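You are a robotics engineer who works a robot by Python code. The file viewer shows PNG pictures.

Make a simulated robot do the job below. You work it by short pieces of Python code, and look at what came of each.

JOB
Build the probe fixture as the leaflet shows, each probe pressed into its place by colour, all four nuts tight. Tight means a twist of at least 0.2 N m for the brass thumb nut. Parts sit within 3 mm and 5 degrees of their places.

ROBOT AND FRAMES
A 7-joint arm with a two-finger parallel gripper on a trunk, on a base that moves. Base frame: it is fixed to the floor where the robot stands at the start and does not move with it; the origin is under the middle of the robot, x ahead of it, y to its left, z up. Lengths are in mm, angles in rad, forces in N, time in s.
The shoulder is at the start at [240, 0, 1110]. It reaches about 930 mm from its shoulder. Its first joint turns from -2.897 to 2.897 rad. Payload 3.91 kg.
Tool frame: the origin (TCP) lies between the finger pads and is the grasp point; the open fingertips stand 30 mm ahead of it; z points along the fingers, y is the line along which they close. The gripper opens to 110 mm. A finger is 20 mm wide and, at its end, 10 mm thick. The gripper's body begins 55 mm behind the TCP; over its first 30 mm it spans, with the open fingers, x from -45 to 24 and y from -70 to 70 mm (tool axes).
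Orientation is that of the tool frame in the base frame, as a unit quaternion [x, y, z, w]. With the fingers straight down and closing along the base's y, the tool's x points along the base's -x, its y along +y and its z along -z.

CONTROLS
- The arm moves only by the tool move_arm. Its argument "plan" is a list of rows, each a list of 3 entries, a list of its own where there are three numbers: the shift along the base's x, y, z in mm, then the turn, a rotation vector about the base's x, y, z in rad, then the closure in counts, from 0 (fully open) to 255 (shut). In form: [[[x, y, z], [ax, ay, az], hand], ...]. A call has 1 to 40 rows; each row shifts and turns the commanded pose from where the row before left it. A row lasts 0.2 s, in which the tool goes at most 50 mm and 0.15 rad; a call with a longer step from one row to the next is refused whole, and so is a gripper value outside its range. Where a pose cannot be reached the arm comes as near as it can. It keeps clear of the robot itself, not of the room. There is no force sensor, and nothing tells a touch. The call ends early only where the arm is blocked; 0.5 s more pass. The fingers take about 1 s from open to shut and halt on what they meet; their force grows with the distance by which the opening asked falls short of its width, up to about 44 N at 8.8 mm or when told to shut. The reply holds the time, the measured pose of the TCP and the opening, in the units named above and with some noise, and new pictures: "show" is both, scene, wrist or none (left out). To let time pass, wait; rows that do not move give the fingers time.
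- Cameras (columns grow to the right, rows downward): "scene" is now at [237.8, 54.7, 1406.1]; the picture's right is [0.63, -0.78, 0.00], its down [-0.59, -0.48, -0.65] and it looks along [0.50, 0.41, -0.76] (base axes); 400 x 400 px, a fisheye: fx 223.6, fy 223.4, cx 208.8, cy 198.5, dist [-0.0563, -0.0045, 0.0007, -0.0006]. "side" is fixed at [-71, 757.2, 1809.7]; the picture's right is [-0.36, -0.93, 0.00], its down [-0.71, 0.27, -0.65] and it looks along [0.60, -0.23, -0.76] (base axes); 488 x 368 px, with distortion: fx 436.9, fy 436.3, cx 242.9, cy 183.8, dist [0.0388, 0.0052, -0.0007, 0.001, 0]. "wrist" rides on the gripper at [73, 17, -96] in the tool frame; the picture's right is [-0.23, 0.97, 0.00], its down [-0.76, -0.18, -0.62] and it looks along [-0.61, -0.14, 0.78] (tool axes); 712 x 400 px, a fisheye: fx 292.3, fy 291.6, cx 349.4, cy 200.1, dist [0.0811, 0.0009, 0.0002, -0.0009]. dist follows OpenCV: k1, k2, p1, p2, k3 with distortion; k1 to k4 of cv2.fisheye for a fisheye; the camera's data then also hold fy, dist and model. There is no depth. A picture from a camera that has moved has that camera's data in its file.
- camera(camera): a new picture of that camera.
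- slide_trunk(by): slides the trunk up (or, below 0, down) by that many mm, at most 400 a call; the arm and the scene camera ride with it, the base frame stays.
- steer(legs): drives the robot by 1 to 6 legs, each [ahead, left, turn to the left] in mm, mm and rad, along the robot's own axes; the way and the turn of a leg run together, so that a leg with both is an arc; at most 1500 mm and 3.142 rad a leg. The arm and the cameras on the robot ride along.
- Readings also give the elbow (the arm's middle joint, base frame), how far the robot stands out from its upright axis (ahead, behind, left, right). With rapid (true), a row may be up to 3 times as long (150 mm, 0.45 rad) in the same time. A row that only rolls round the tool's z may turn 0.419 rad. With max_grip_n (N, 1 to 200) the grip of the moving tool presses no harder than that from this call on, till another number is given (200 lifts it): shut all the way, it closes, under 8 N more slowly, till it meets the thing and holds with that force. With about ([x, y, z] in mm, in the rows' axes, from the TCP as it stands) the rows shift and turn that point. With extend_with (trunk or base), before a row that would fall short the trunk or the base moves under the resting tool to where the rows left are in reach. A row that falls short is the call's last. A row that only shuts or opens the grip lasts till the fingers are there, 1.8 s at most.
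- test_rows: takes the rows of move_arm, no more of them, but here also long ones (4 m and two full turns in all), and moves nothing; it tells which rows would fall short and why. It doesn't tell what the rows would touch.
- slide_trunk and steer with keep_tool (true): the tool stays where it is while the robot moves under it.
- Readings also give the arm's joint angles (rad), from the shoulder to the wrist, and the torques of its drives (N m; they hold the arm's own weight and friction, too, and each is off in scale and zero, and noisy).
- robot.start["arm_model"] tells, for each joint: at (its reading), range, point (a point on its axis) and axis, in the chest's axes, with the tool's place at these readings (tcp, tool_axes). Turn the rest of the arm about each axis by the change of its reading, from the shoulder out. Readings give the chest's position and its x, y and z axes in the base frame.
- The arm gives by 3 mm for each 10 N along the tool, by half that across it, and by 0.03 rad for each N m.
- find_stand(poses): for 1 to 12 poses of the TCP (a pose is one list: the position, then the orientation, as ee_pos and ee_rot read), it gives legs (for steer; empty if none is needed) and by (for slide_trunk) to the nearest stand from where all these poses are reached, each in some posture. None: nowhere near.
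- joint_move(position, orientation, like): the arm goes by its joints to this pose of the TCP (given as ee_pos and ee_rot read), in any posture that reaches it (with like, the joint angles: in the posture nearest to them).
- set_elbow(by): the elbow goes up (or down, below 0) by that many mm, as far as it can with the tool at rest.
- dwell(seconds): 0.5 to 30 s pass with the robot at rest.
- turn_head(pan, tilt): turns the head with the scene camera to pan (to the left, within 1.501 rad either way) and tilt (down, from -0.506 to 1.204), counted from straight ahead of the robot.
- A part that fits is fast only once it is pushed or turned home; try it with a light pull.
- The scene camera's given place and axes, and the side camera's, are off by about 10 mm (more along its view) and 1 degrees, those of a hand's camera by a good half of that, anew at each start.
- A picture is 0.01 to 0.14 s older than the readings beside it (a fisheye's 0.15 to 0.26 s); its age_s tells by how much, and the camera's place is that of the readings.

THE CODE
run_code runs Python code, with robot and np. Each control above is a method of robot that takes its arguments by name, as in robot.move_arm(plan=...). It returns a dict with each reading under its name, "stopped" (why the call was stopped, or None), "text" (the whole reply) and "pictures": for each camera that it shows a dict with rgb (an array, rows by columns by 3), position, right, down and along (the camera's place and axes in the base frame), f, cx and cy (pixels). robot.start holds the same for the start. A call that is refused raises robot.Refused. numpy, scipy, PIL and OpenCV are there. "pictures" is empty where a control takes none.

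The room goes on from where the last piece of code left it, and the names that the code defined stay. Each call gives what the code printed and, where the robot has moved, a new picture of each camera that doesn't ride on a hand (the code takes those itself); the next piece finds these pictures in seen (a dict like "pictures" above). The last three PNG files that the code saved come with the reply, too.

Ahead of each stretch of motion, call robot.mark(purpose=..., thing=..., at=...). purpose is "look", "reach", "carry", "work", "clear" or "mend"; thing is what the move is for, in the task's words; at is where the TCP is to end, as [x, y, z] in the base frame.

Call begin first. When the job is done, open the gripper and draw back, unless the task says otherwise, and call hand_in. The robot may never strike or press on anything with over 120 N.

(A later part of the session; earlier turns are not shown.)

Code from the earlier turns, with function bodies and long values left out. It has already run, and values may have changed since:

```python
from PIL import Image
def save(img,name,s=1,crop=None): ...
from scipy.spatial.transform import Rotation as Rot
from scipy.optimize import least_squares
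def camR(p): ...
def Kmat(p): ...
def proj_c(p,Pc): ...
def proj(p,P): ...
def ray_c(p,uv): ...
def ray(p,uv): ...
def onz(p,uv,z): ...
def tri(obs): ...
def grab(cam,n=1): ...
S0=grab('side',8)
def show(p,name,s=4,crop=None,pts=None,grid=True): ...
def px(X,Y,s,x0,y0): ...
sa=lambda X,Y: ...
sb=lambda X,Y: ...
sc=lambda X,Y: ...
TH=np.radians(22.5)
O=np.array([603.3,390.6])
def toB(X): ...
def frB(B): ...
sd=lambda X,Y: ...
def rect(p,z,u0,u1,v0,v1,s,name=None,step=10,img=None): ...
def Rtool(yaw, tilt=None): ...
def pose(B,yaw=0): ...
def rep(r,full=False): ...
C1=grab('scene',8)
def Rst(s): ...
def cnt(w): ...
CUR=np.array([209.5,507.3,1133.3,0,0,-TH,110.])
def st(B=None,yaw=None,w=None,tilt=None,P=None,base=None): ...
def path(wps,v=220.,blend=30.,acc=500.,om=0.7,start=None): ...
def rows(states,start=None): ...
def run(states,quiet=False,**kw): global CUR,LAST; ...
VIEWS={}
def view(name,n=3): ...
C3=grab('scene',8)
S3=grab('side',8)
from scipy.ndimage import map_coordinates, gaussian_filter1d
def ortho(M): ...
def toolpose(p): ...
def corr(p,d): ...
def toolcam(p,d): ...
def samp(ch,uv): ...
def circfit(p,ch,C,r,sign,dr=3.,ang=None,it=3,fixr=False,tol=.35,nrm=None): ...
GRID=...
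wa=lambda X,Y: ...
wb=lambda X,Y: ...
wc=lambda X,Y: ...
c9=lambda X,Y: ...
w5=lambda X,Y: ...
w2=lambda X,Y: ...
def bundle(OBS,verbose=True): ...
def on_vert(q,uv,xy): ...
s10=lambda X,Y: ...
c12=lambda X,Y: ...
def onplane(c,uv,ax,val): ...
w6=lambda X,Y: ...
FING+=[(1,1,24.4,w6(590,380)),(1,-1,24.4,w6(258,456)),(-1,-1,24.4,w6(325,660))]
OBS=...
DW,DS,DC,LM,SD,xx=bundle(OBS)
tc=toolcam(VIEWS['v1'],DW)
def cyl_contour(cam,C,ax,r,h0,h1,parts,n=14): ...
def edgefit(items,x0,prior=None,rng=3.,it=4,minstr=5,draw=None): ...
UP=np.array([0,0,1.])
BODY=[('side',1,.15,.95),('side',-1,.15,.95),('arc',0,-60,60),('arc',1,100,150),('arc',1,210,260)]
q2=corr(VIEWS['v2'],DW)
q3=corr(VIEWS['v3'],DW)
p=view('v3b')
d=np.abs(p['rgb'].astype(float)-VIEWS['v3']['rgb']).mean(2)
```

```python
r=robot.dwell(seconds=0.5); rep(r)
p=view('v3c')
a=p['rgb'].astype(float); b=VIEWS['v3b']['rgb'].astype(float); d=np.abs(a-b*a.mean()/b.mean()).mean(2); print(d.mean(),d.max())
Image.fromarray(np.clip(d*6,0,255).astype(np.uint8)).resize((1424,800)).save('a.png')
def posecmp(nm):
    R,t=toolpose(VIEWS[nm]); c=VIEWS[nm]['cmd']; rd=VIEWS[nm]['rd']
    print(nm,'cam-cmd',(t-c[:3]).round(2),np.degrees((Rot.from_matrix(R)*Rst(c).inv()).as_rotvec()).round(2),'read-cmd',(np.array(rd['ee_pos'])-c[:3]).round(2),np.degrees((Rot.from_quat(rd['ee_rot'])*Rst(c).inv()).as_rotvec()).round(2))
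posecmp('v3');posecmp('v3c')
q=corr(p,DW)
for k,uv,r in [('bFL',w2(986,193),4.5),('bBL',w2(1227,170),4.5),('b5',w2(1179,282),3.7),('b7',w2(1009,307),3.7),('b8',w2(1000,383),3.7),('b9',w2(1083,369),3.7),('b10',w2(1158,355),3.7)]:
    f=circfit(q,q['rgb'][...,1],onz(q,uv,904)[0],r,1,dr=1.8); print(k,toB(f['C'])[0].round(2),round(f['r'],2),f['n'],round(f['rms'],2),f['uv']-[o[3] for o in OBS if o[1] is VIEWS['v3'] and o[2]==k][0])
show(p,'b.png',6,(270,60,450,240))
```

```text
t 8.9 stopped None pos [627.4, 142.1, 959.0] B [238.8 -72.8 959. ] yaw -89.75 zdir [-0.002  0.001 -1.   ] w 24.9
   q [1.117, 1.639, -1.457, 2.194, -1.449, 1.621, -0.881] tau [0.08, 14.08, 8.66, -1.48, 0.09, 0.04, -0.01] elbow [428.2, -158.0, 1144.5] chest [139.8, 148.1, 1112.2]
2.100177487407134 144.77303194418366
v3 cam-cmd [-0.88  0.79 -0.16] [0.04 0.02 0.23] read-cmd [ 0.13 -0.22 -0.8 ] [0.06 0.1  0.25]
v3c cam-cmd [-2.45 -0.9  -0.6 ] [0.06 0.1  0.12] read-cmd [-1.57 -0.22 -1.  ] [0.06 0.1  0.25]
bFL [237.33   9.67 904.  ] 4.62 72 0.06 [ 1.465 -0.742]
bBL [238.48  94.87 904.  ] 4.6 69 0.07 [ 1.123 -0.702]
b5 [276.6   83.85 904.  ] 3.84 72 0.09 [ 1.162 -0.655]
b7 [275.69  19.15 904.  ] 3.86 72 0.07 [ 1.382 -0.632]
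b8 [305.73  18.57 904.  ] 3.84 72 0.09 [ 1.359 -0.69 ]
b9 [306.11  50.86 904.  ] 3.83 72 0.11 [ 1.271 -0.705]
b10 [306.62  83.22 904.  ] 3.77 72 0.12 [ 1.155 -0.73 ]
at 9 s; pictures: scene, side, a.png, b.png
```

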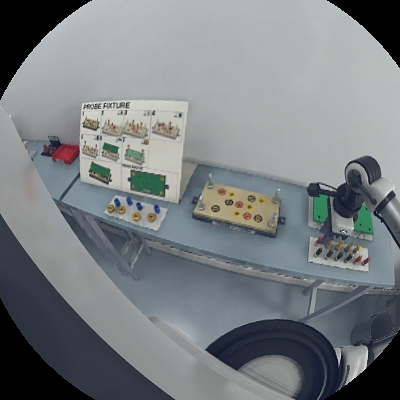

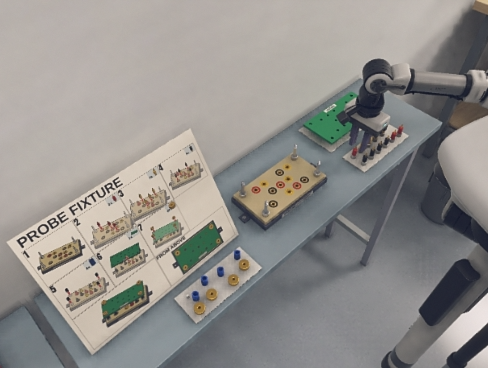

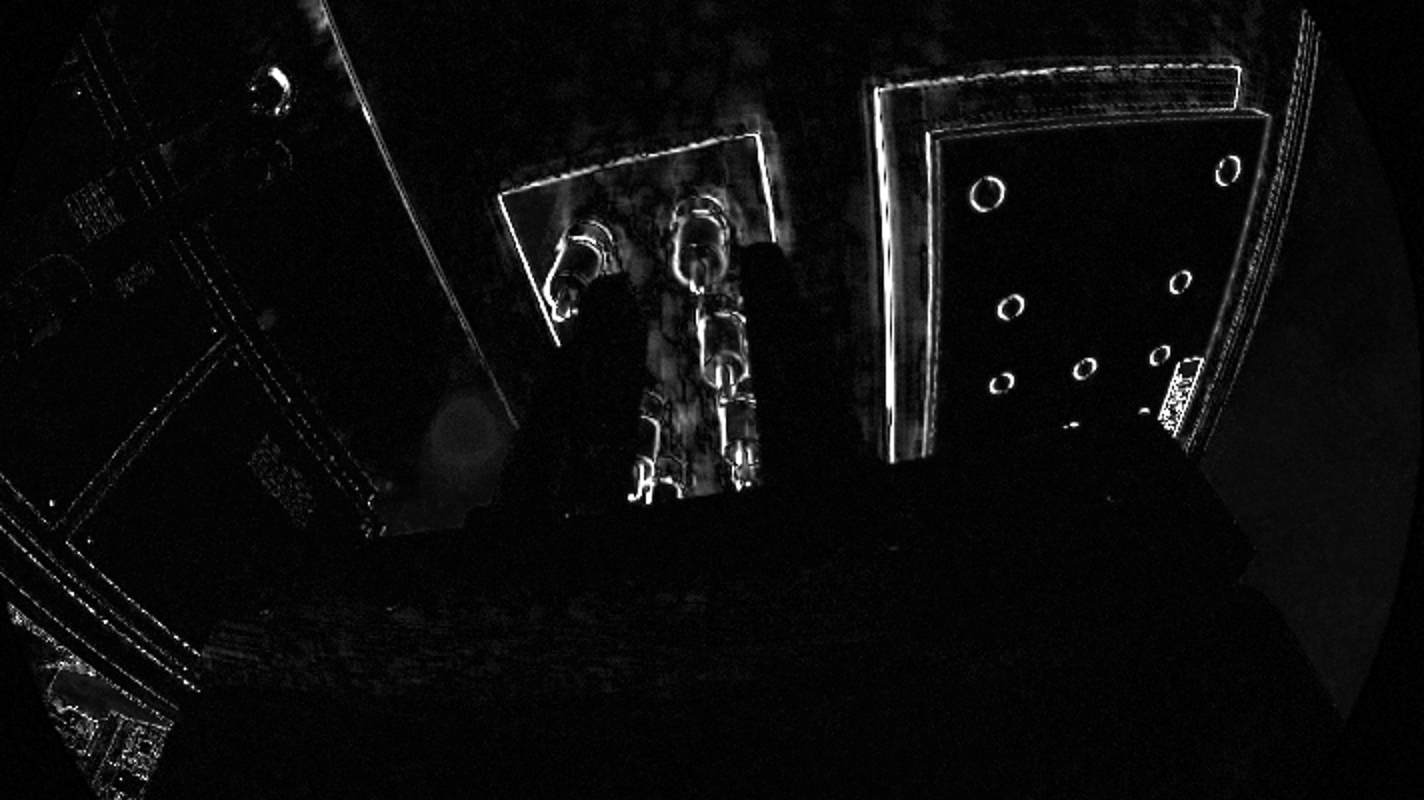

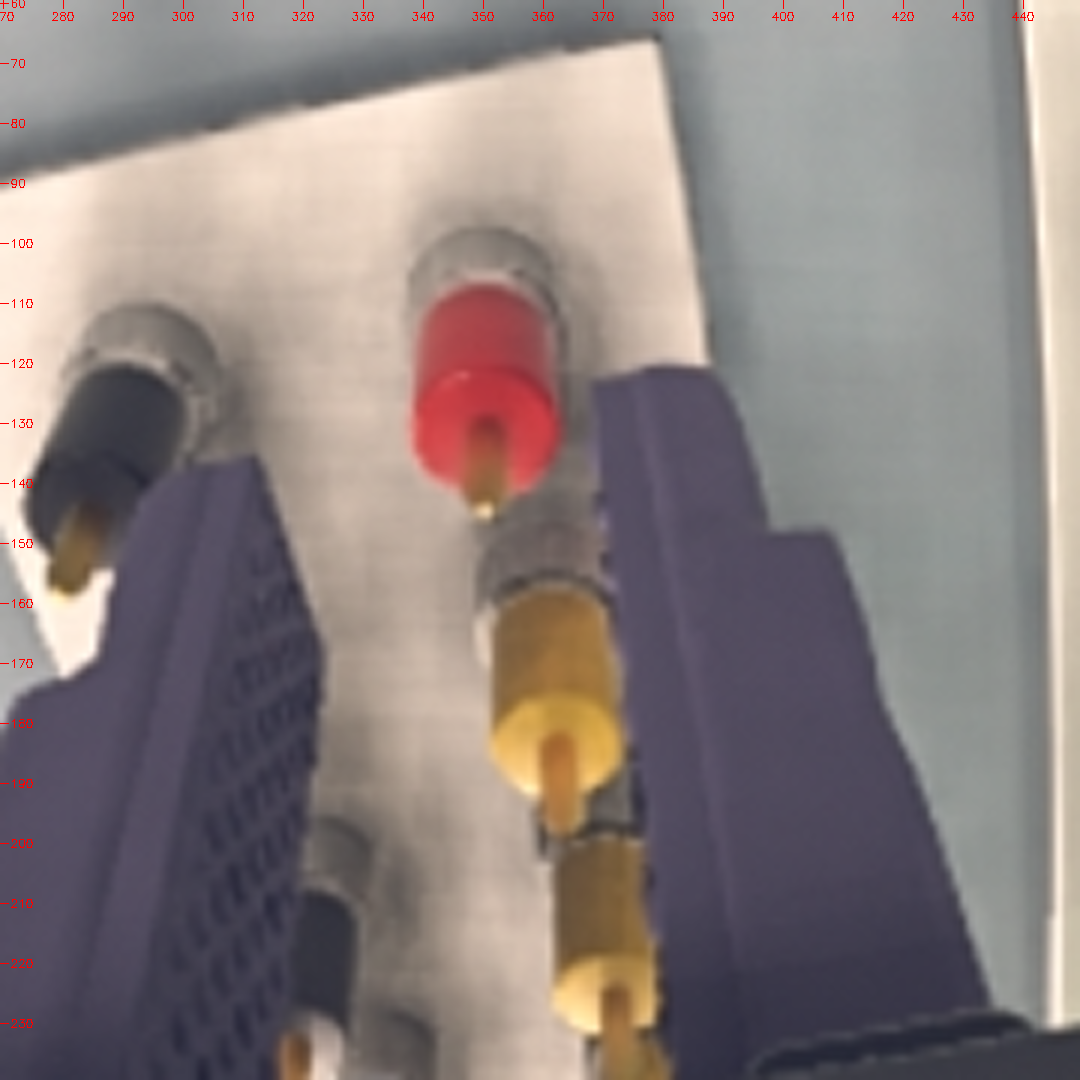

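```python
FING=FING[:4]+[(1,1,24.9,w6(590,380)),(1,-1,24.9,w6(258,456)),(-1,-1,24.9,w6(325,660))]
p=VIEWS['v3c']; q=corr(p,DW)
for k,uv,r in [('bFL',w2(986,193),4.5),('bBL',w2(1227,170),4.5),('b5',w2(1179,282),3.7),('b7',w2(1009,307),3.7),('b8',w2(1000,383),3.7),('b9',w2(1083,369),3.7),('b10',w2(1158,355),3.7)]:
    f=circfit(q,q['rgb'][...,1],onz(q,uv,904)[0],r,1,dr=1.8); OBS.append(('w',p,k,f['uv'],.2))
OBS+=[('w',p,'trayBL',w6(660,39),.4),('w',p,'r1tip',w6(485,509),.4)]
def bundle(OBS,verbose=True):
    names=sorted({o[2] for o in OBS}); X0=[]
    for n in names:
        ob=[(o[1],o[3]) for o in OBS if o[2]==n]
        X0.append(LM[n] if n in LM else tri(ob)[0])
    idx={n:i for i,n in enumerate(names)}
    groups={}
    for o in OBS: groups.setdefault(id(o[1]),[]).append(o)
    wids=[g for g in groups if groups[g][0][0]!='s']
    nv=len(wids); n0=23+6*nv
    G={g:(np.array([idx[o[2]] for o in ob]),np.array([o[3] for o in ob]),np.array([o[4] for o in ob])[:,None]) for g,ob in groups.items()}
    hs=[k for k in names if k[0]=='b' and not k.startswith('bmat')]
    def f(x):
        X=x[n0:].reshape(-1,3); D={'w':x[:6],'s':x[6:12],'c':x[12:18]}; r=[]
        for g,ob in groups.items():
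            q=corr(ob[0][1],D[ob[0][0]])
            if g in wids: i=23+6*wids.index(g); q=corr(q,x[i:i+6])
            r.append(((proj(q,X[G[g][0]])-G[g][1])/G[g][2]).ravel())
        tc=toolcam(VIEWS['v1'],x[:6])
        r.append(((proj(tc,[[sx*(10+x[21])+x[18],sy*(w+x[22])/2+x[19],30+x[20]] for sx,sy,w,_ in FING])-np.array([a[3] for a in FING]))/.4).ravel())
        r.append(x[:6]/[6,6,6,.01,.01,.01]); r.append(x[6:12]/[10,10,15,.017,.017,.017]); r.append(x[12:18]/[10,10,15,.017,.017,.017])
        r.append(x[18:23]/[.4,.4,1,.7,2]); r.append(x[23:n0]/np.tile([.8,.8,.8,.002,.002,.002],nv))
        zs=X[[idx[k] for k in GRID],2]; r.append((zs-zs.mean())/.05)
        zs=X[[idx[k] for k in hs],2]; r.append((zs-zs.mean())/.1)
        return np.concatenate(r)
    s=least_squares(f,np.r_[np.zeros(n0),np.ravel(X0)],loss='soft_l1',x_scale='jac',max_nfev=40)
    x=s.x; cov=np.linalg.inv(s.jac.T@s.jac); sdv=np.sqrt(np.diag(cov))
    L={n:x[n0+3*i:n0+3*i+3] for n,i in idx.items()}
    for g in wids:
        i=23+6*wids.index(g); pp=groups[g][0][1]; pp['fit']=corr(corr({k:v for k,v in pp.items() if k!='fit'},x[:6] if groups[g][0][0]=='w' else x[12:18]),x[i:i+6])
    if verbose:
        print('cost',s.cost,len(s.fun)); print('w',x[:3],np.degrees(x[3:6]),'sd',sdv[:3],np.degrees(sdv[3:6])); print('s',x[6:9],np.degrees(x[9:12])); print('c',x[12:15],np.degrees(x[15:18])); print('fing',x[18:23],sdv[18:23])
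    return x[:6],x[6:12],x[12:18],L,{n:sdv[n0+3*i:n0+3*i+3] for n,i in idx.items()},x
DW,DS,DC,LM,SD,xx=bundle(OBS)
for n in LM:
    if n[0] in 'bry' or n.startswith('tray') or n in('R2','K3','K4','R1'): print(n,toB(LM[n])[0].round(1),SD[n].round(1))
tc=toolcam(VIEWS['v1'],DW); print(tc['position'])
q2=VIEWS['v2']['fit']; q3=VIEWS['v3c']['fit']
for nm,B in [('r1',[238.2,-71.3]),('y1',[272.3,-71.7])]:
    c=frB([*B,0])[0]
    x,inf=edgefit([(q,(lambda x,q=q:cyl_contour(q,np.r_[x[:2],0],UP,x[2],x[3],x[4],BODY))) for q in(q2,q3)],[c[0],c[1],6.3,894,914],prior=[3,3,1,3,3])
    print(nm,toB(np.r_[x[:2],0]),x[2:],inf['n'],inf['of'],inf['med'])
# the probe in the tool frame
tq=toolcam(VIEWS['v3c'],DW)
x,inf=edgefit([(tq,(lambda x:cyl_contour(tq,np.r_[x[:2],0],-UP,6.25,x[2],x[2]+20,BODY)))],[0,1,-65],prior=[3,3,3]); print(x,inf['n'],inf['of'],inf['med'])
show(tq,'a.png',10,(320,90,385,160),inf['uv'][0])
```

```text
cost 50.32369953608989 431
w [0.32  4.631 1.627] [-0.699  0.035 -0.02 ] sd [2.371 2.545 2.28 ] [0.392 0.267 0.126]
s [ 0.345  3.888 -5.185] [-0.267  0.05   0.307]
c [-5.09   3.066  8.12 ] [-0.257 -0.559  0.499]
fing [ 1.732 -1.375 -1.391 -0.111  2.262] [2.225 2.195 2.096 0.135 0.48 ]
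K3 [-68.4 -40.8 906.5] [2.3 2.4 3.1]
K4 [ 53.9 -43.  906.5] [2.4 2.4 3.1]
R1 [-67.3  24.4 906.5] [2.6 2.5 3.1]
R2 [ -6.8  -9.2 906.5] [2.5 2.4 3.1]
b1 [397.5  82.4 906. ] [3.7 3.1 3. ]
b10 [306.7  84.4 906. ] [3.4 2.5 3. ]
b2 [396.1  17.5 906. ] [3.3 3.  3. ]
b3 [366.9  17.7 906. ] [3.1 2.8 3. ]
b4 [366.6  49.9 906. ] [3.5 2.9 3. ]
b5 [275.9  84.6 906. ] [3.3 2.4 3. ]
b7 [275.   19.4 906. ] [2.8 2.5 3. ]
b8 [305.9  18.9 906. ] [2.9 2.6 3. ]
b9 [306.2  51.7 906. ] [3.1 2.5 3. ]
bBL [237.2  95.3 906. ] [3.3 2.4 3. ]
bBR [435.8  91.8 906. ] [3.9 3.2 3. ]
bFL [235.8   9.7 906. ] [2.7 2.4 3. ]
bFR [433.9   6.5 906. ] [3.4 3.1 3. ]
bmatBL [210.2 118.5 881. ] [3.9 2.5 3.9]
bmatFL [208.1 -13.8 882.7] [2.6 2.3 3.6]
r1tip [234.5 -71.5 935. ] [2.3 2.6 3.6]
trayBL [214.6 -49.5 883.6] [2.4 2.3 3.5]
trayBR [435.4 -51.2 880.5] [4.4 3.8 4.7]
trayFL [ 212.7 -129.9  883.8] [2.1 2.3 3. ]
y1tip [266.5 -71.9 937.5] [2.4 3.4 4.2]
[ 68.615  16.455 -96.618]
r1 [[235.623 -71.623   0.   ]] [  6.246 900.565 918.768] 132 140 0.2
y1 [[271.35  -72.537   0.   ]] [  6.419 896.248 916.509] 132 140 0.2
[  2.511   1.567 -62.465] 60 70 0.23
at 9 s; pictures: a.png
```

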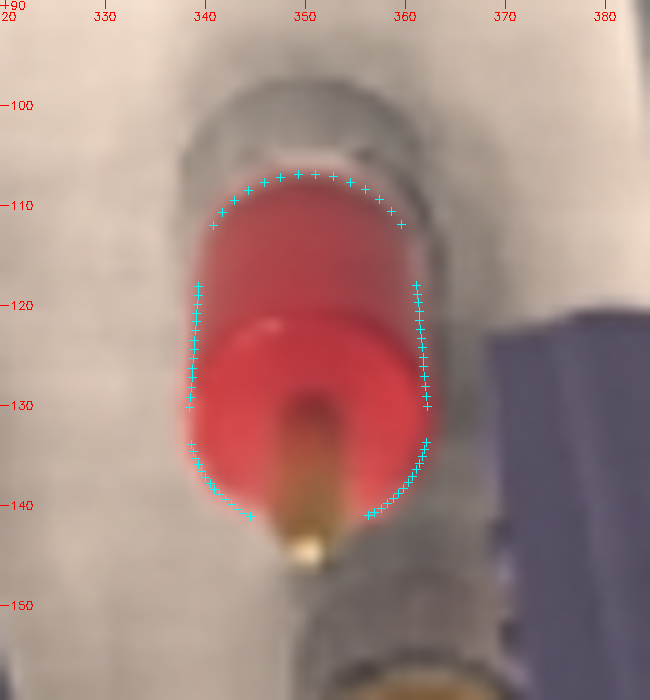

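```python
import inspect
def rob(r): return np.sign(r)*np.sqrt(2*(np.sqrt(1+r*r/2)-1)*2)
def bundle(OBS,verbose=True,xinit=None):
    names=sorted({o[2] for o in OBS}); X0=[]
    for n in names:
        ob=[(o[1],o[3]) for o in OBS if o[2]==n]
        X0.append(LM[n] if n in LM else tri(ob)[0])
    idx={n:i for i,n in enumerate(names)}
    groups={}
    for o in OBS: groups.setdefault(id(o[1]),[]).append(o)
    wids=[g for g in groups if groups[g][0][0]!='s']
    nv=len(wids); n0=23+6*nv
    G={g:(np.array([idx[o[2]] for o in ob]),np.array([o[3] for o in ob]),np.array([o[4] for o in ob])[:,None]) for g,ob in groups.items()}
    hs=[k for k in names if k[0]=='b' and not k.startswith('bmat')]
    def f(x):
        X=x[n0:].reshape(-1,3); D={'w':x[:6],'s':x[6:12],'c':x[12:18]}; r=[]
        for g,ob in groups.items():
            q=corr(ob[0][1],D[ob[0][0]])
            if g in wids: i=23+6*wids.index(g); q=corr(q,x[i:i+6])
            r.append(rob(((proj(q,X[G[g][0]])-G[g][1])/G[g][2]).ravel()))
        tc=toolcam(VIEWS['v1'],x[:6])
        r.append(((proj(tc,[[sx*(10+x[21])+x[18],sy*(w+x[22])/2+x[19],30+x[20]] for sx,sy,w,_ in FING])-np.array([a[3] for a in FING]))/.4).ravel())
        r.append(x[:6]/[6,6,6,.01,.01,.01]); r.append(x[6:12]/[10,10,15,.017,.017,.017]); r.append(x[12:18]/[10,10,15,.017,.017,.017])
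        r.append(x[18:23]/[.4,.4,1,.7,2]); r.append(x[23:n0]/np.tile([.8,.8,.8,.002,.002,.002],nv))
        zs=X[[idx[k] for k in GRID],2]; r.append((zs-zs.mean())/.05)
        zs=X[[idx[k] for k in hs],2]; r.append((zs-zs.mean())/.1)
        return np.concatenate(r)
    x=np.r_[DW,DS,DC,np.zeros(n0-18),np.ravel(X0)]
    s=least_squares(f,x,method='lm',x_scale='jac',max_nfev=6000)
    x=s.x; cov=np.linalg.inv(s.jac.T@s.jac); sdv=np.sqrt(np.diag(cov))
    L={n:x[n0+3*i:n0+3*i+3] for n,i in idx.items()}
    for g in wids:
        i=23+6*wids.index(g); pp=groups[g][0][1]; pp['fit']=corr(corr({k:v for k,v in pp.items() if k!='fit'},x[:6] if groups[g][0][0]=='w' else x[12:18]),x[i:i+6])
    if verbose:
        print('cost',s.cost,len(s.fun),s.status); print('w',x[:3],np.degrees(x[3:6]),'sd',sdv[:3],np.degrees(sdv[3:6])); print('s',x[6:9],np.degrees(x[9:12])); print('c',x[12:15],np.degrees(x[15:18])); print('fing',x[18:23],sdv[18:23])
        print((x[23:n0].reshape(-1,6)/[.8,.8,.8,.002,.002,.002]).round(1))
    return x[:6],x[6:12],x[12:18],L,{n:sdv[n0+3*i:n0+3*i+3] for n,i in idx.items()},x
DW,DS,DC,LM,SD,xx=bundle(OBS)
for n in LM:
    if n[0] in 'bry' or n.startswith('tray') or n in('R2','K3','K4','R1'): print(n,toB(LM[n])[0].round(1),SD[n].round(1))
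for o in OBS:
    e=proj(o[1]['fit'] if o[0]!='s' else corr(o[1],DS),LM[o[2]])[0]-o[3]
    if np.linalg.norm(e)>2.*o[4]: print('res',o[0],o[2],e.round(1))
tc=toolcam(VIEWS['v1'],DW); print(tc['position'])
print(proj(tc,[[sx*(10+xx[21])+xx[18],sy*(w+xx[22])/2+xx[19],30+xx[20]] for sx,sy,w,_ in FING])-np.array([a[3] for a in FING]))
q2=VIEWS['v2']['fit']; q3=VIEWS['v3c']['fit']
for nm,B in [('r1',[238.2,-71.3]),('y1',[272.3,-71.7])]:
    c=frB([*B,0])[0]
    x,inf=edgefit([(q,(lambda x,q=q:cyl_contour(q,np.r_[x[:2],0],UP,x[2],x[3],x[4],BODY))) for q in(q2,q3)],[c[0],c[1],6.3,894,914],prior=[3,3,1,3,3])
    print(nm,toB(np.r_[x[:2],0]),x[2:],inf['n'],inf['of'],inf['med'])
```

```text
cost 25.099575182287204 431 2
w [1.959 5.492 4.563] [-0.359  0.06  -0.023] sd [0.681 0.986 0.961] [0.281 0.196 0.108]
s [-3.718 -2.863 -0.175] [-0.511  0.258  0.336]
c [-0.443 -0.399  9.915] [-0.462 -0.886  0.694]
fing [ 0.054 -0.056 -0.011 -0.193  1.823] [0.394 0.397 0.981 0.095 0.303]
[[-0.2 -0.1  0.1 -0.1 -0.   0.1]
 [ 0.   0.2 -0.1 -0.2  0.1  0.3]
 [-0.1 -0.   0.2 -0.  -0.3 -0.1]
 [ 0.  -0.2 -1.3  0.3  1.5 -1.7]
 [ 0.1  0.3 -0.3 -0.1  0.3  0.1]
 [-0.2 -0.1  0.3 -0.1 -0.5 -0.2]
 [-0.5  0.4  1.1 -0.  -1.1  0.8]
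 [ 0.1 -0.2 -0.   0.2  0.1 -0.2]
 [ 0.5 -0.3  0.  -0.2 -0.1  0.9]]
K3 [-67.3 -39.5 909.2] [0.9 0.9 1.8]
K4 [ 53.  -41.6 909.2] [1.  1.  1.8]
R1 [-66.2  24.7 909.2] [1.1 1.  1.8]
R2 [ -6.6  -8.4 909.2] [1.  0.9 1.8]
b1 [395.4  81.2 907.3] [2.  1.6 1.8]
b10 [305.3  82.7 907.3] [1.5 1.  1.8]
b2 [394.2  16.9 907.3] [1.8 1.6 1.8]
b3 [364.1  17.4 907.3] [1.3 1.4 1.8]
b4 [364.9  49.2 907.3] [1.9 1.5 1.8]
b5 [275.3  83.1 907.3] [1.5 0.9 1.8]
b7 [274.2  19.1 907.3] [1.1 0.9 1.8]
b8 [304.3  18.6 907.3] [1.1 1.1 1.8]
b9 [304.7  50.6 907.3] [1.3 1.  1.8]
bBL [237.4  93.8 907.3] [1.5 0.8 1.8]
bBR [433.4  90.4 907.3] [2.1 1.7 1.8]
bFL [236.    9.7 907.3] [0.9 0.8 1.8]
bFR [431.8   6.  907.3] [1.9 1.7 1.8]
bmatBL [210.9 117.5 881.9] [2.  1.  2.4]
bmatFL [209. -13. 883.] [1.  0.8 2.7]
r1tip [237.1 -70.4 930.9] [0.7 1.2 2.4]
trayBL [215.4 -48.2 883.9] [0.7 0.8 2.5]
trayBR [432.2 -52.1 883.3] [3.4 2.7 4. ]
trayFL [ 213.8 -128.1  883.3] [0.8 0.9 2. ]
y1tip [269.3 -70.8 933.7] [0.8 1.7 2.6]
[ 65.803  17.479 -94.86 ]
[[ 0.203 -0.049]
 [-0.288  0.13 ]
 [-0.255  0.058]
 [ 0.277  0.338]
 [ 0.133  0.385]
 [-0.131 -0.288]
 [ 0.077 -0.559]]
r1 [[236.664 -70.227   0.   ]] [  6.204 899.566 917.812] 127 140 0.19
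y1 [[271.947 -71.114   0.   ]] [  6.351 895.364 915.711] 132 140 0.19
at 9 s; pictures: none, as the robot has not moved
```

```python
def truetool(q):
    """tool pose from a fitted (true) camera"""
    tc=toolcam(VIEWS['v1'],DW); R=camR(q).T@camR(tc); return R,q['position']-R@tc['position']
for nm in('v1','v2','v3','v3c'):
    R,t=truetool(VIEWS[nm]['fit']); c=VIEWS[nm]['cmd']; print(nm,toB(t)-toB(c[:3]),np.degrees((Rot.from_matrix(R)*Rst(c).inv()).as_rotvec()).round(2))
def hold(n=2,w=None,base=None): return [st(w=w,base=base)]*n
g=st([238.4,-70.0,931.5],w=22)
run(list(path([g],v=70))+hold(1,base=g))
p=view('g1a'); show(p,'a.png',6,(280,80,430,230))
```

```text
v1 [[-0.416 -0.082 -1.945]] [-0.04  0.05  0.06]
v2 [[ 0.356 -0.315  0.045]] [ 0.3  -0.04 -0.03]
v3 [[-0.426 -1.33  -0.677]] [0.03 0.07 0.08]
v3c [[-0.144 -2.248 -0.72 ]] [0.05 0.04 0.03]
t 10.2 stopped None pos [629.1, 143.5, 930.7] B [238.2 -70.7 930.7] yaw -89.75 zdir [-0.003 -0.001 -1.   ] w 22.7
   q [1.112, 1.607, -1.525, 2.196, -1.513, 1.587, -0.878] tau [0.11, 14.33, 8.77, -1.1, 0.07, 0.05, -0.01] elbow [431.3, -159.4, 1126.8] chest [139.8, 148.1, 1112.2]
at 10 s; pictures: scene, side, a.png
```

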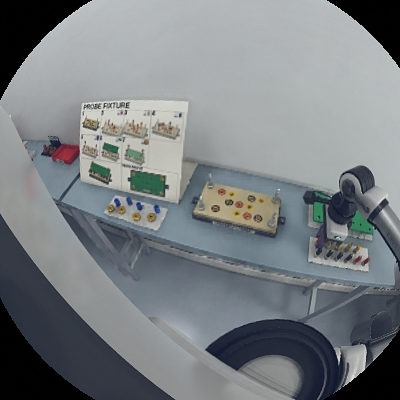

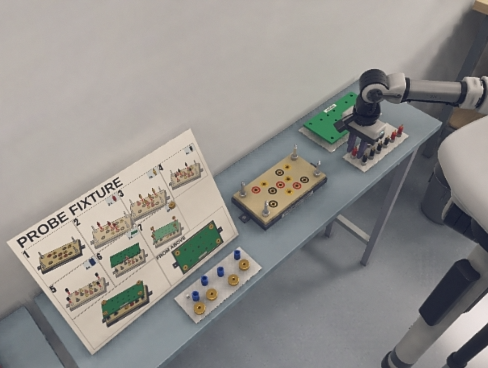

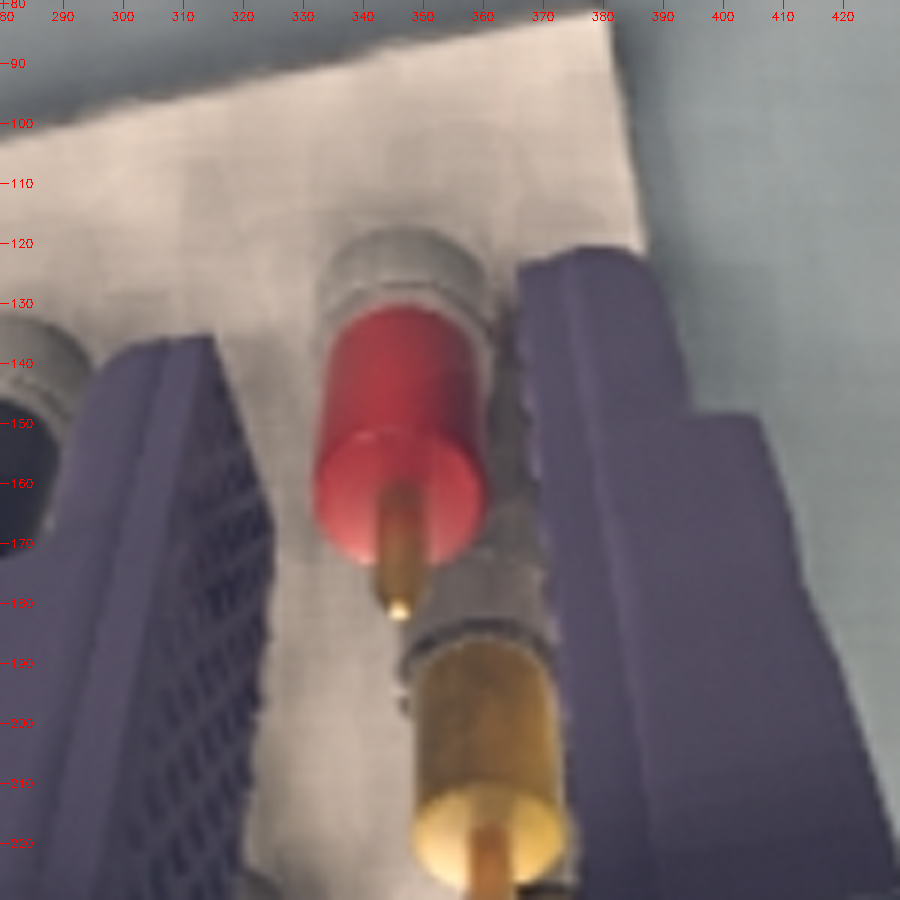

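```python
tq=toolcam(VIEWS['g1a'],DW)
BODY2=BODY+[('arc',1,-60,60)]
x,inf=edgefit([(tq,(lambda x:cyl_contour(tq,np.r_[x[:2],x[2]],[x[3],x[4],-1],x[5],0,x[6],BODY2)))],[0,0,34,0,0,6.25,20],prior=[3,3,3,.05,.05,.1,1]); print(x,inf['n'],inf['of'],inf['med'])
show(tq,'a.png',10,(315,110,385,190),inf['uv'][0])
```

```text
[-0.119  0.709 35.704 -0.011 -0.014  6.212 20.055] 75 84 0.2
at 10 s; pictures: a.png
```

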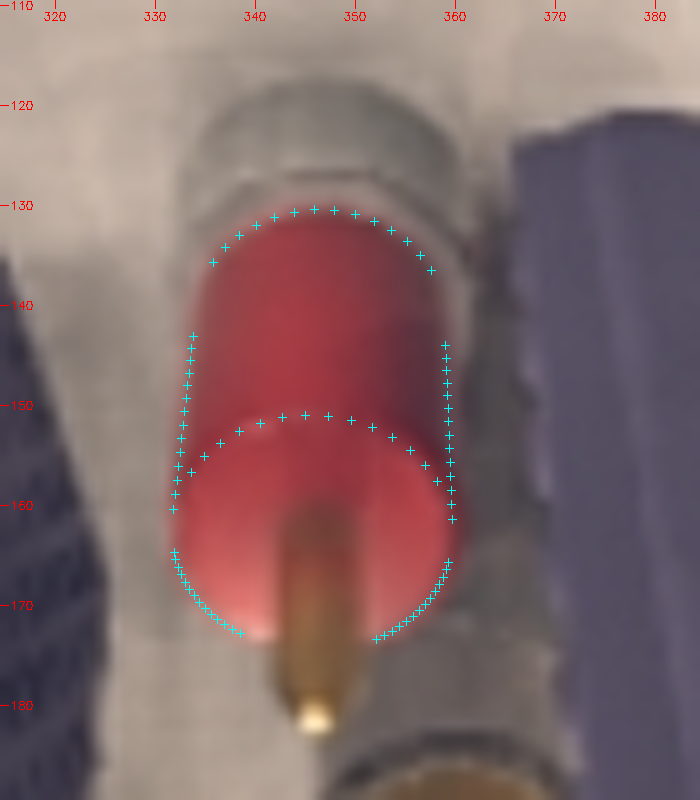

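```python
def Bof(s=None): return toB((CUR if s is None else s)[:3])[0]
r=run([st(w=0)])
p=view('g1b')
if 8<r['gripper_width']<14:
    tgt=toB(LM['R2'])[0]
    robot.mark(purpose='carry',thing='red probe',at=list(frB([tgt[0],tgt[1],945])[0]))
    b=Bof()
    h=st([tgt[0],tgt[1],966])
    P=path([(st([b[0],b[1],952]),70,5),(st([b[0],b[1],1018]),200,40),(st([tgt[0],tgt[1],1018]),230,40),(h,120)])
    run(list(P)+hold(2,base=h))
    p=view('h1'); show(p,'a.png',2); show(p,'b.png',8,(290,70,420,200))
show(VIEWS['g1b'],'c.png',6,(280,80,430,230))
```

```text
t 11.2 stopped None pos [629.3, 143.6, 930.8] B [238.1 -70.5 930.8] yaw -89.75 zdir [ 0.  0. -1.] w 11.3
   q [1.112, 1.607, -1.525, 2.196, -1.513, 1.587, -0.878] tau [0.19, 14.1, 8.48, -0.82, 0.22, 0.2, -0.02] elbow [431.3, -159.4, 1126.8] chest [139.8, 148.1, 1112.2]
t 14.1 stopped None pos [592.0, 391.4, 966.0] B [ -5.1 -10.1 966. ] yaw -89.75 zdir [-0.003 -0.001 -1.   ] w 11.3
   q [0.435, 1.77, -1.532, 2.053, -1.375, 1.511, -0.351] tau [0.5, 15.16, 9.24, -1.93, 0.13, 0.08, -0.04] elbow [575.3, 31.7, 1183.5] chest [139.8, 148.1, 1112.2]
at 14 s; pictures: scene, side, a.png, b.png, c.png
```

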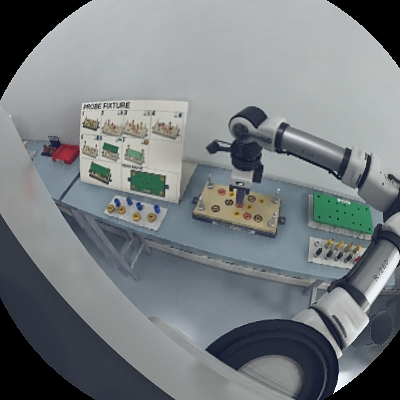

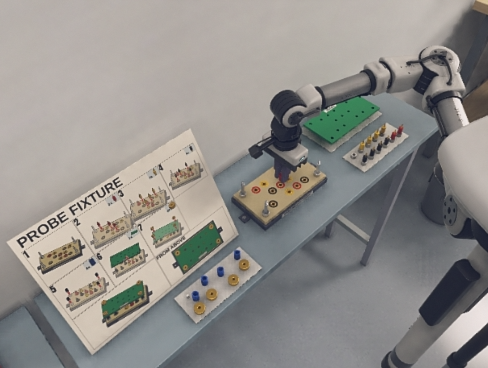

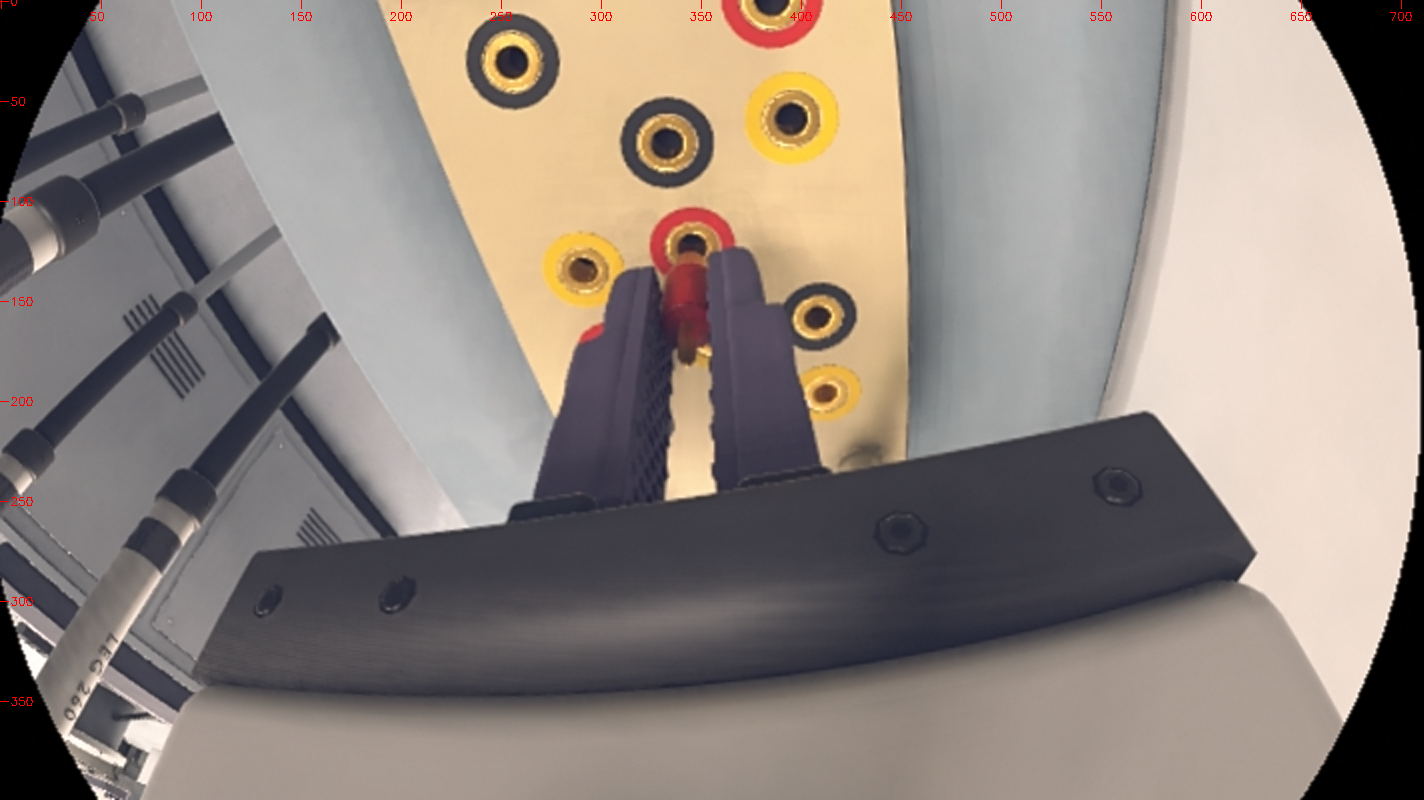

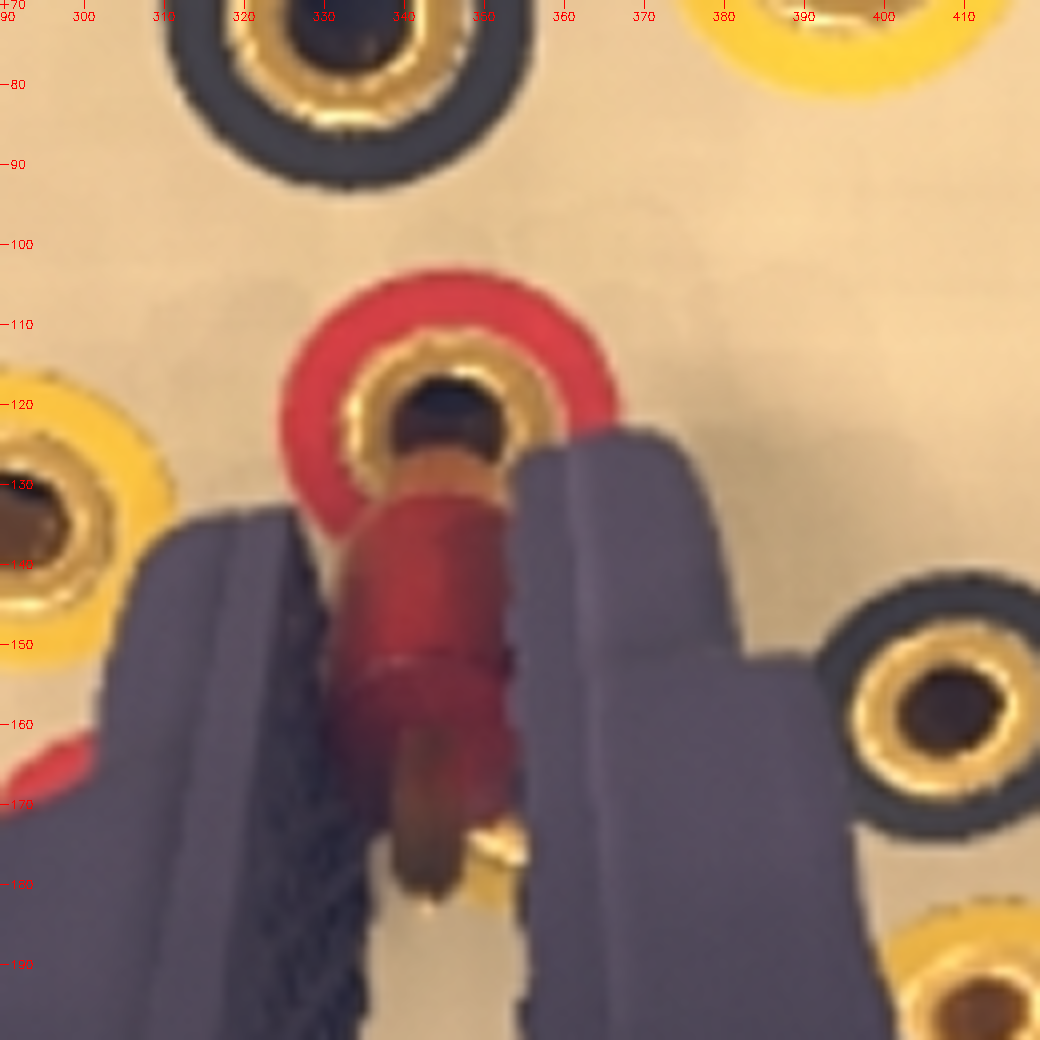

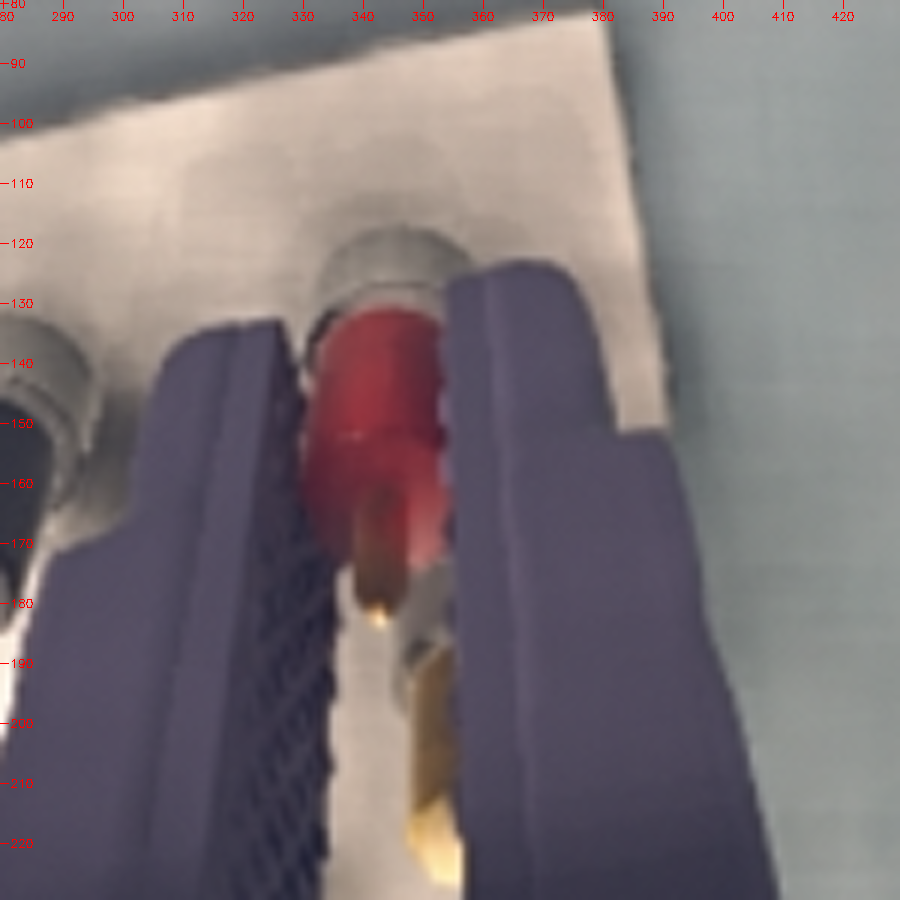

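```python
p=VIEWS['h1']; q=corr(p,DW)
for k in GRID:
    f=circfit(q,q['rgb'][...,2],LM[k],11.9,1,dr=3.2)
    if f: 
        print(k,(toB(f['C'])-toB(LM[k]))[0].round(2),round(f['r'],2),f['n'],round(f['rms'],3))
        if f['n']>=45: OBS.append(('w',p,k,f['uv'],.15 if f['n']>60 else .25))
g6=lambda X,Y:px(X,Y,6,280,80)
FING+=[(1,1,22.7,g6(516,265)),(1,-1,22.7,g6(212,335)),(-1,-1,22.7,g6(277,530))]
p=VIEWS['g1a']; q=corr(p,DW)
for k in ['bFL','bBL','b5','b7','b8','b9','b10']:
    f=circfit(q,q['rgb'][...,1],LM[k],4.5 if k[1] in 'FB' else 3.75,1,dr=2.5)
    if f:
        print(k,(toB(f['C'])-toB(LM[k]))[0].round(2),round(f['r'],2),f['n'],round(f['rms'],3))
        if f['n']>=55: OBS.append(('w',p,k,f['uv'],.2))
OBS+=[('w',p,'trayBL',g6(608,8),.5),('w',p,'r1tip',g6(398,609),.4)]
DW,DS,DC,LM,SD,xx=bundle(OBS)
tc=toolcam(VIEWS['v1'],DW); print(tc['position'])
for n in list(GRID)+['trayBL','r1tip','bFL','bBL','bFR']: print(n,toB(LM[n])[0].round(2),SD[n].round(1))
for nm in('v1','v2','v3','v3c','g1a','h1'):
    R,t=truetool(VIEWS[nm]['fit']); c=VIEWS[nm]['cmd']; print(nm,toB(t)-toB(c[:3]),np.degrees((Rot.from_matrix(R)*Rst(c).inv()).as_rotvec()).round(2))
rect(VIEWS['h1']['fit'],LM['R2'][2],-60,40,-60,50,10,'a.png')
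```

```text
R1 [-0.88 -1.23  0.  ] 11.96 35 0.046
Y1 [-0.79 -1.25  0.  ] 11.97 72 0.068
K1 [-0.78 -1.03  0.  ] 11.95 56 0.109
Y2 [-0.87 -0.96  0.  ] 12.02 50 0.152
K2 [-0.75 -1.32  0.  ] 11.97 72 0.062
R2 [-0.7  -1.25  0.  ] 11.97 45 0.089
Y3 [0.74 2.58 0.  ] 13.67 23 0.173
K3 [-0.78 -1.54  0.  ] 12.01 72 0.065
Y4 [-0.56 -1.29  0.  ] 12.04 58 0.11
R3 [ 0.05 -1.22  0.  ] 12.57 19 0.187
K4 [-10.13 -31.05   0.  ] 42.81 16 0.119
bFL [0.02 0.13 0.  ] 4.59 72 0.042
bBL [-0.16 -0.02  0.  ] 4.53 72 0.082
b5 [-0.18  0.1   0.  ] 3.84 72 0.083
b7 [0.08 0.18 0.  ] 3.87 72 0.065
b8 [19.04 -0.54  0.  ] 23.43 14 0.146
b9 [11.14  1.33  0.  ] 16.03 14 0.141
b10 [-0.15  0.09  0.  ] 3.81 72 0.095
cost 30.020339565435037 477 2
w [1.857 5.265 4.479] [-0.44   0.114  0.009] sd [0.583 0.855 0.914] [0.204 0.154 0.093]
s [-4.013 -1.429  1.578] [-0.441  0.284  0.313]
c [-1.105 -1.239  9.432] [-0.508 -0.874  0.692]
fing [ 0.119 -0.    -0.024 -0.263  1.794] [0.389 0.391 0.981 0.08  0.219]
[[-0.6 -0.3 -0.2  0.1  0.1 -0.5]
 [-0.   0.2 -0.1 -0.2  0.1  0.3]
 [-0.1  0.   0.2 -0.1 -0.3 -0.1]
 [-0.  -0.4 -1.3  0.4  1.5 -1.8]
 [ 0.   0.2 -0.3 -0.1  0.3  0.1]
 [-0.2 -0.1  0.2 -0.  -0.4 -0.3]
 [-0.5  0.3  1.1 -0.  -1.2  0.6]
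 [ 0.1 -0.2 -0.   0.2  0.2 -0.2]
 [ 0.5 -0.3 -0.1 -0.2 -0.2  0.7]
 [ 0.8  0.3  0.2 -0.4  0.   0.7]
 [-0.1 -0.   0.1  0.1  0.1  0.5]]
[ 66.049  17.432 -94.784]
R1 [-66.57  24.06 910.14] [0.8 0.8 1.4]
Y1 [-36.64  23.72 910.14] [0.8 0.7 1.4]
K1 [ 23.38  22.57 910.14] [0.9 0.7 1.4]
Y2 [ 53.18  22.27 910.13] [0.9 0.8 1.4]
K2 [-37.08  -8.42 910.14] [0.7 0.7 1.4]
R2 [ -7.13  -8.9  910.14] [0.7 0.7 1.4]
Y3 [ 22.77  -9.21 910.14] [0.8 0.7 1.4]
K3 [-67.56 -39.96 910.14] [0.7 0.7 1.4]
Y4 [ -7.67 -40.81 910.14] [0.7 0.7 1.4]
R3 [ 22.39 -41.36 910.14] [0.7 0.7 1.4]
K4 [ 52.31 -41.92 910.14] [0.7 0.8 1.4]
trayBL [215.36 -48.13 883.62] [0.7 0.8 2.3]
r1tip [236.91 -70.3  931.27] [0.6 1.  1.8]
bFL [235.76   9.65 907.79] [0.8 0.7 1.6]
bBL [237.11  93.5  907.78] [1.3 0.7 1.6]
bFR [431.37   5.96 907.79] [1.8 1.6 1.6]
v1 [[-0.657 -0.493 -1.831]] [-0.05  0.09  0.12]
v2 [[ 0.234 -0.328 -0.073]] [ 0.31 -0.03 -0.02]
v3 [[-0.474 -1.293 -0.647]] [0.03 0.08 0.09]
v3c [[-0.196 -2.208 -0.684]] [0.05 0.06 0.05]
g1a [[ 0.343 -1.482 -1.474]] [0.   0.11 0.05]
h1 [[ 0.591 -0.901 -0.013]] [0.06 0.15 0.06]
at 14 s; pictures: a.png
```

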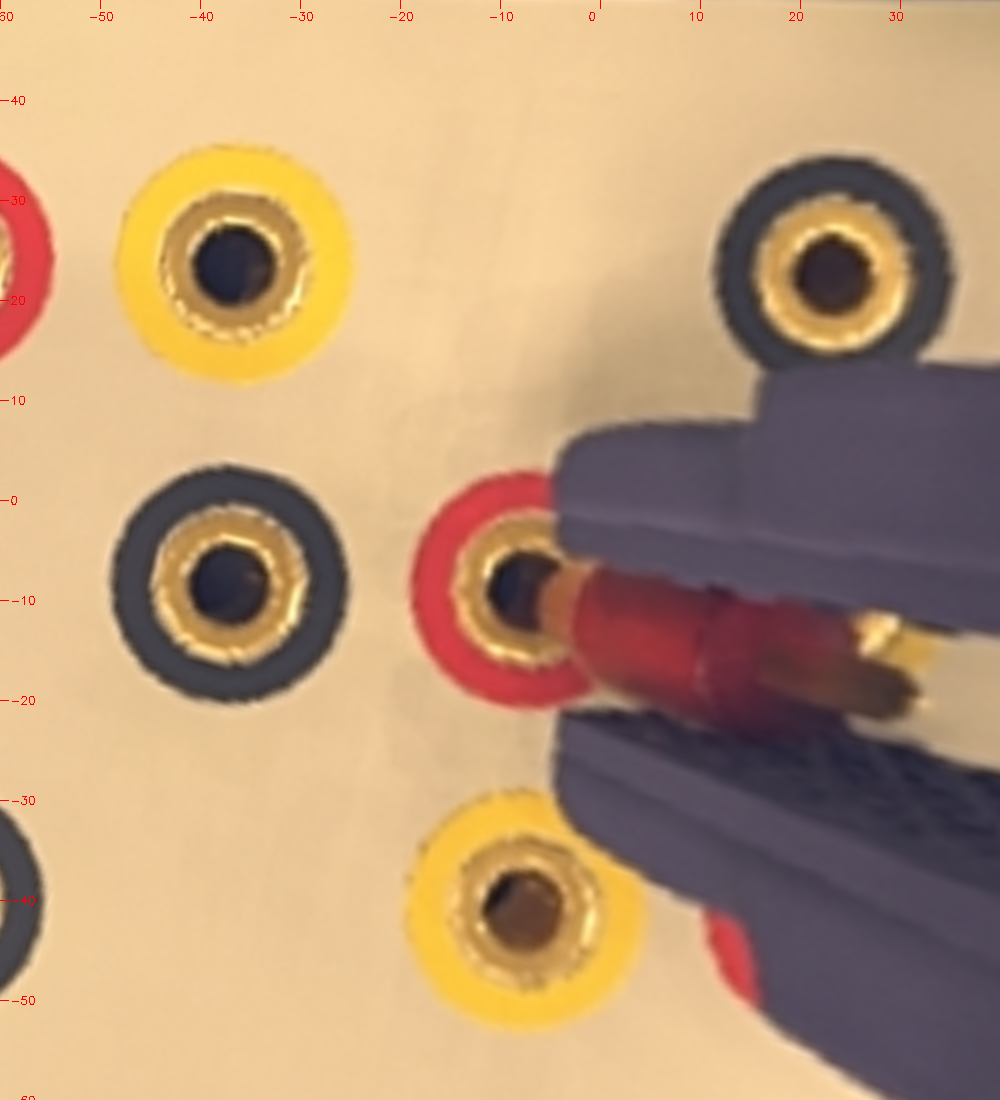

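```python
# fixture frame
A=np.array([[30*i,32*j] for i,j in GRID.values()],float); Bm=np.array([LM[k] for k in GRID])
def fit2d(A,Bm):
    a=A-A.mean(0); b=Bm[:,:2]-Bm[:,:2].mean(0); th=np.arctan2((a[:,0]*b[:,1]-a[:,1]*b[:,0]).sum(),(a*b).sum())
    R=np.array([[np.cos(th),-np.sin(th)],[np.sin(th),np.cos(th)]]); t=Bm[:,:2].mean(0)-R@A.mean(0); return th,t,A@R.T+t-Bm[:,:2]
th,t,e=fit2d(A,Bm); print(np.degrees(th)+90,t,np.abs(e).max())
# from now on the bench frame is the fixture's frame
TH_old=TH; O_old=O.copy()
CUR[5]+=TH-(th+np.pi/2)
for v_ in VIEWS.values(): v_['cmd'][5]+=TH-(th+np.pi/2)
TH=th+np.pi/2; O=t.copy(); U=np.array([np.sin(TH),-np.cos(TH)]); V=np.array([np.cos(TH),np.sin(TH)])
ZF=float(Bm[:,2].mean()); SOCK={k:frB([30*i,32*j,ZF])[0] for k,(i,j) in GRID.items()}
print(ZF,np.degrees(CUR[5]))
def ringpts(q,C,r=12.,dr=2.5,ch=2,sign=1,minstr=18):
    an=np.radians(np.arange(0,360,6)); rs=np.arange(r-dr,r+dr+1e-6,.05); img=q['rgb'][...,ch].astype(np.float32)
    P=C+np.stack([np.outer(np.cos(an),rs),np.outer(np.sin(an),rs),np.zeros((len(an),len(rs)))],-1)
    uv=proj(q,P.reshape(-1,3)).reshape(len(an),len(rs),2)
    ok=(uv[...,0].min(1)>1)&(uv[...,1].min(1)>1)&(uv[...,0].max(1)<710)&(uv[...,1].max(1)<398)
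    v=samp(img,uv); g=sign*gaussian_filter1d(v,8,axis=1,order=1,mode='nearest')*20
    j=g.argmax(1); ok&=(j>2)&(j<len(rs)-3)&(g.max(1)>minstr)
    # outside must be the tan plate
    o=proj(q,C+np.c_[np.cos(an),np.sin(an),0*an]*(rs[j][:,None]+1.5)); c=np.array([samp(q['rgb'][...,k].astype(np.float32),o) for k in range(3)]).T
    ok&=(c[:,0]>c[:,2]+25)&(c[:,2]>0.5*c[:,0])&(c[:,1]>.72*c[:,0])
    return uv[np.arange(len(an)),j][ok]
def locate(p,verbose=True):
    """true camera against the fixture's rings"""
    q0=corr({k:v for k,v in p.items() if k!='fit'},DW); d=np.zeros(6); q=q0
    for dr in(3.3,1.8,1.2):
        pts=[(ringpts(q,C,dr=dr),C) for C in SOCK.values()]; pts=[(a,C) for a,C in pts if len(a)>=8]
        uv=np.vstack([a for a,C in pts]); Cs=np.vstack([np.tile(C,(len(a),1)) for a,C in pts]); rc=ray_c(q0,uv)
        def f(d):
            q=corr(q0,d); v=rc@camR(q); X=q['position']+v*((ZF-q['position'][2])/v[:,2])[:,None]
            e=(np.linalg.norm((X-Cs)[:,:2],axis=1)-12.)/.12
            return np.r_[np.sign(e)*np.sqrt(2*np.log1p(e*e/2))*.6,d/[1.2,1.2,1.2,.003,.003,.003]]
        s=least_squares(f,d); d=s.x; q=corr(q0,d)
    n=int((np.abs(s.fun[:-6])<1.).sum()); sd=np.sqrt(np.diag(np.linalg.inv(s.jac.T@s.jac)))
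    R,t=truetool(q); p['fit']=q
    if verbose: print('locate n',n,'of',len(uv),'rings',len(pts),'tool-cmd',(toB(t)-toB(p['cmd'][:3]))[0].round(2),'rot',np.degrees((Rot.from_matrix(R)*Rst(p['cmd']).inv()).as_rotvec()).round(2),'sd',sd[:3].round(2))
    return q,R,t
q,R,t=locate(VIEWS['h1'])
def probe_model(cam,x,parts):
    C=x[:3]; ax=np.array([x[3],x[4],-1.]); ax/=np.linalg.norm(ax); out=[]
    if 'body' in parts: out.append(cyl_contour(cam,C,ax,6.25,0,20,parts['body']))
    if 'pin' in parts: out.append(cyl_contour(cam,C,ax,x[5],-x[6],0,parts['pin'],n=8))
    if 'pl' in parts: out.append(cyl_contour(cam,C,ax,x[7],20,34,parts['pl'],n=10))
    return [np.vstack([o[i] for o in out]) for i in range(3)]
tq=toolcam(VIEWS['h1'],DW)
for sg in(1,-1): print(sg,proj(tq,cyl_contour(tq,np.array([0,0,35.7]),[0,0,-1],6.25,0,20,[('side',sg,0,1)],n=2)[0]))
HELD={'body':[('side',1,.05,.4),('arc',0,-35,60),('arc',1,-40,60)],'pin':[('side',1,.1,.45),('side',-1,.1,.45),('arc',0,-50,50)],'pl':[('side',1,.2,.8),('side',-1,.2,.8)]}
x,inf=edgefit([(tq,lambda x:probe_model(tq,x,HELD))],[0,0,35.7,0,0,3.8,12,2],prior=[1,.3,.7,.03,.01,1,3,.5],rng=2.5,minstr=3); print(x,inf['n'],inf['of'],inf['med'])
show(tq,'a.png',14,(315,110,375,190),inf['uv'][0])
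```

```text
21.60659577750836 [592.376 393.811] 0.18145475155603208
910.1373502771373 -89.10659577750836
locate n 392 of 413 rings 10 tool-cmd [ 0.43 -0.88  0.14] rot [-0.05  0.14  0.03] sd [0.21 0.2  0.06]
1 [[332.536 140.537]
 [330.456 161.395]]
-1 [[357.52  141.121]
 [358.63  162.034]]
[-0.131 -0.321 35.292  0.023 -0.004  4.02  12.419  1.983] 71 86 0.22
at 14 s; pictures: a.png
```

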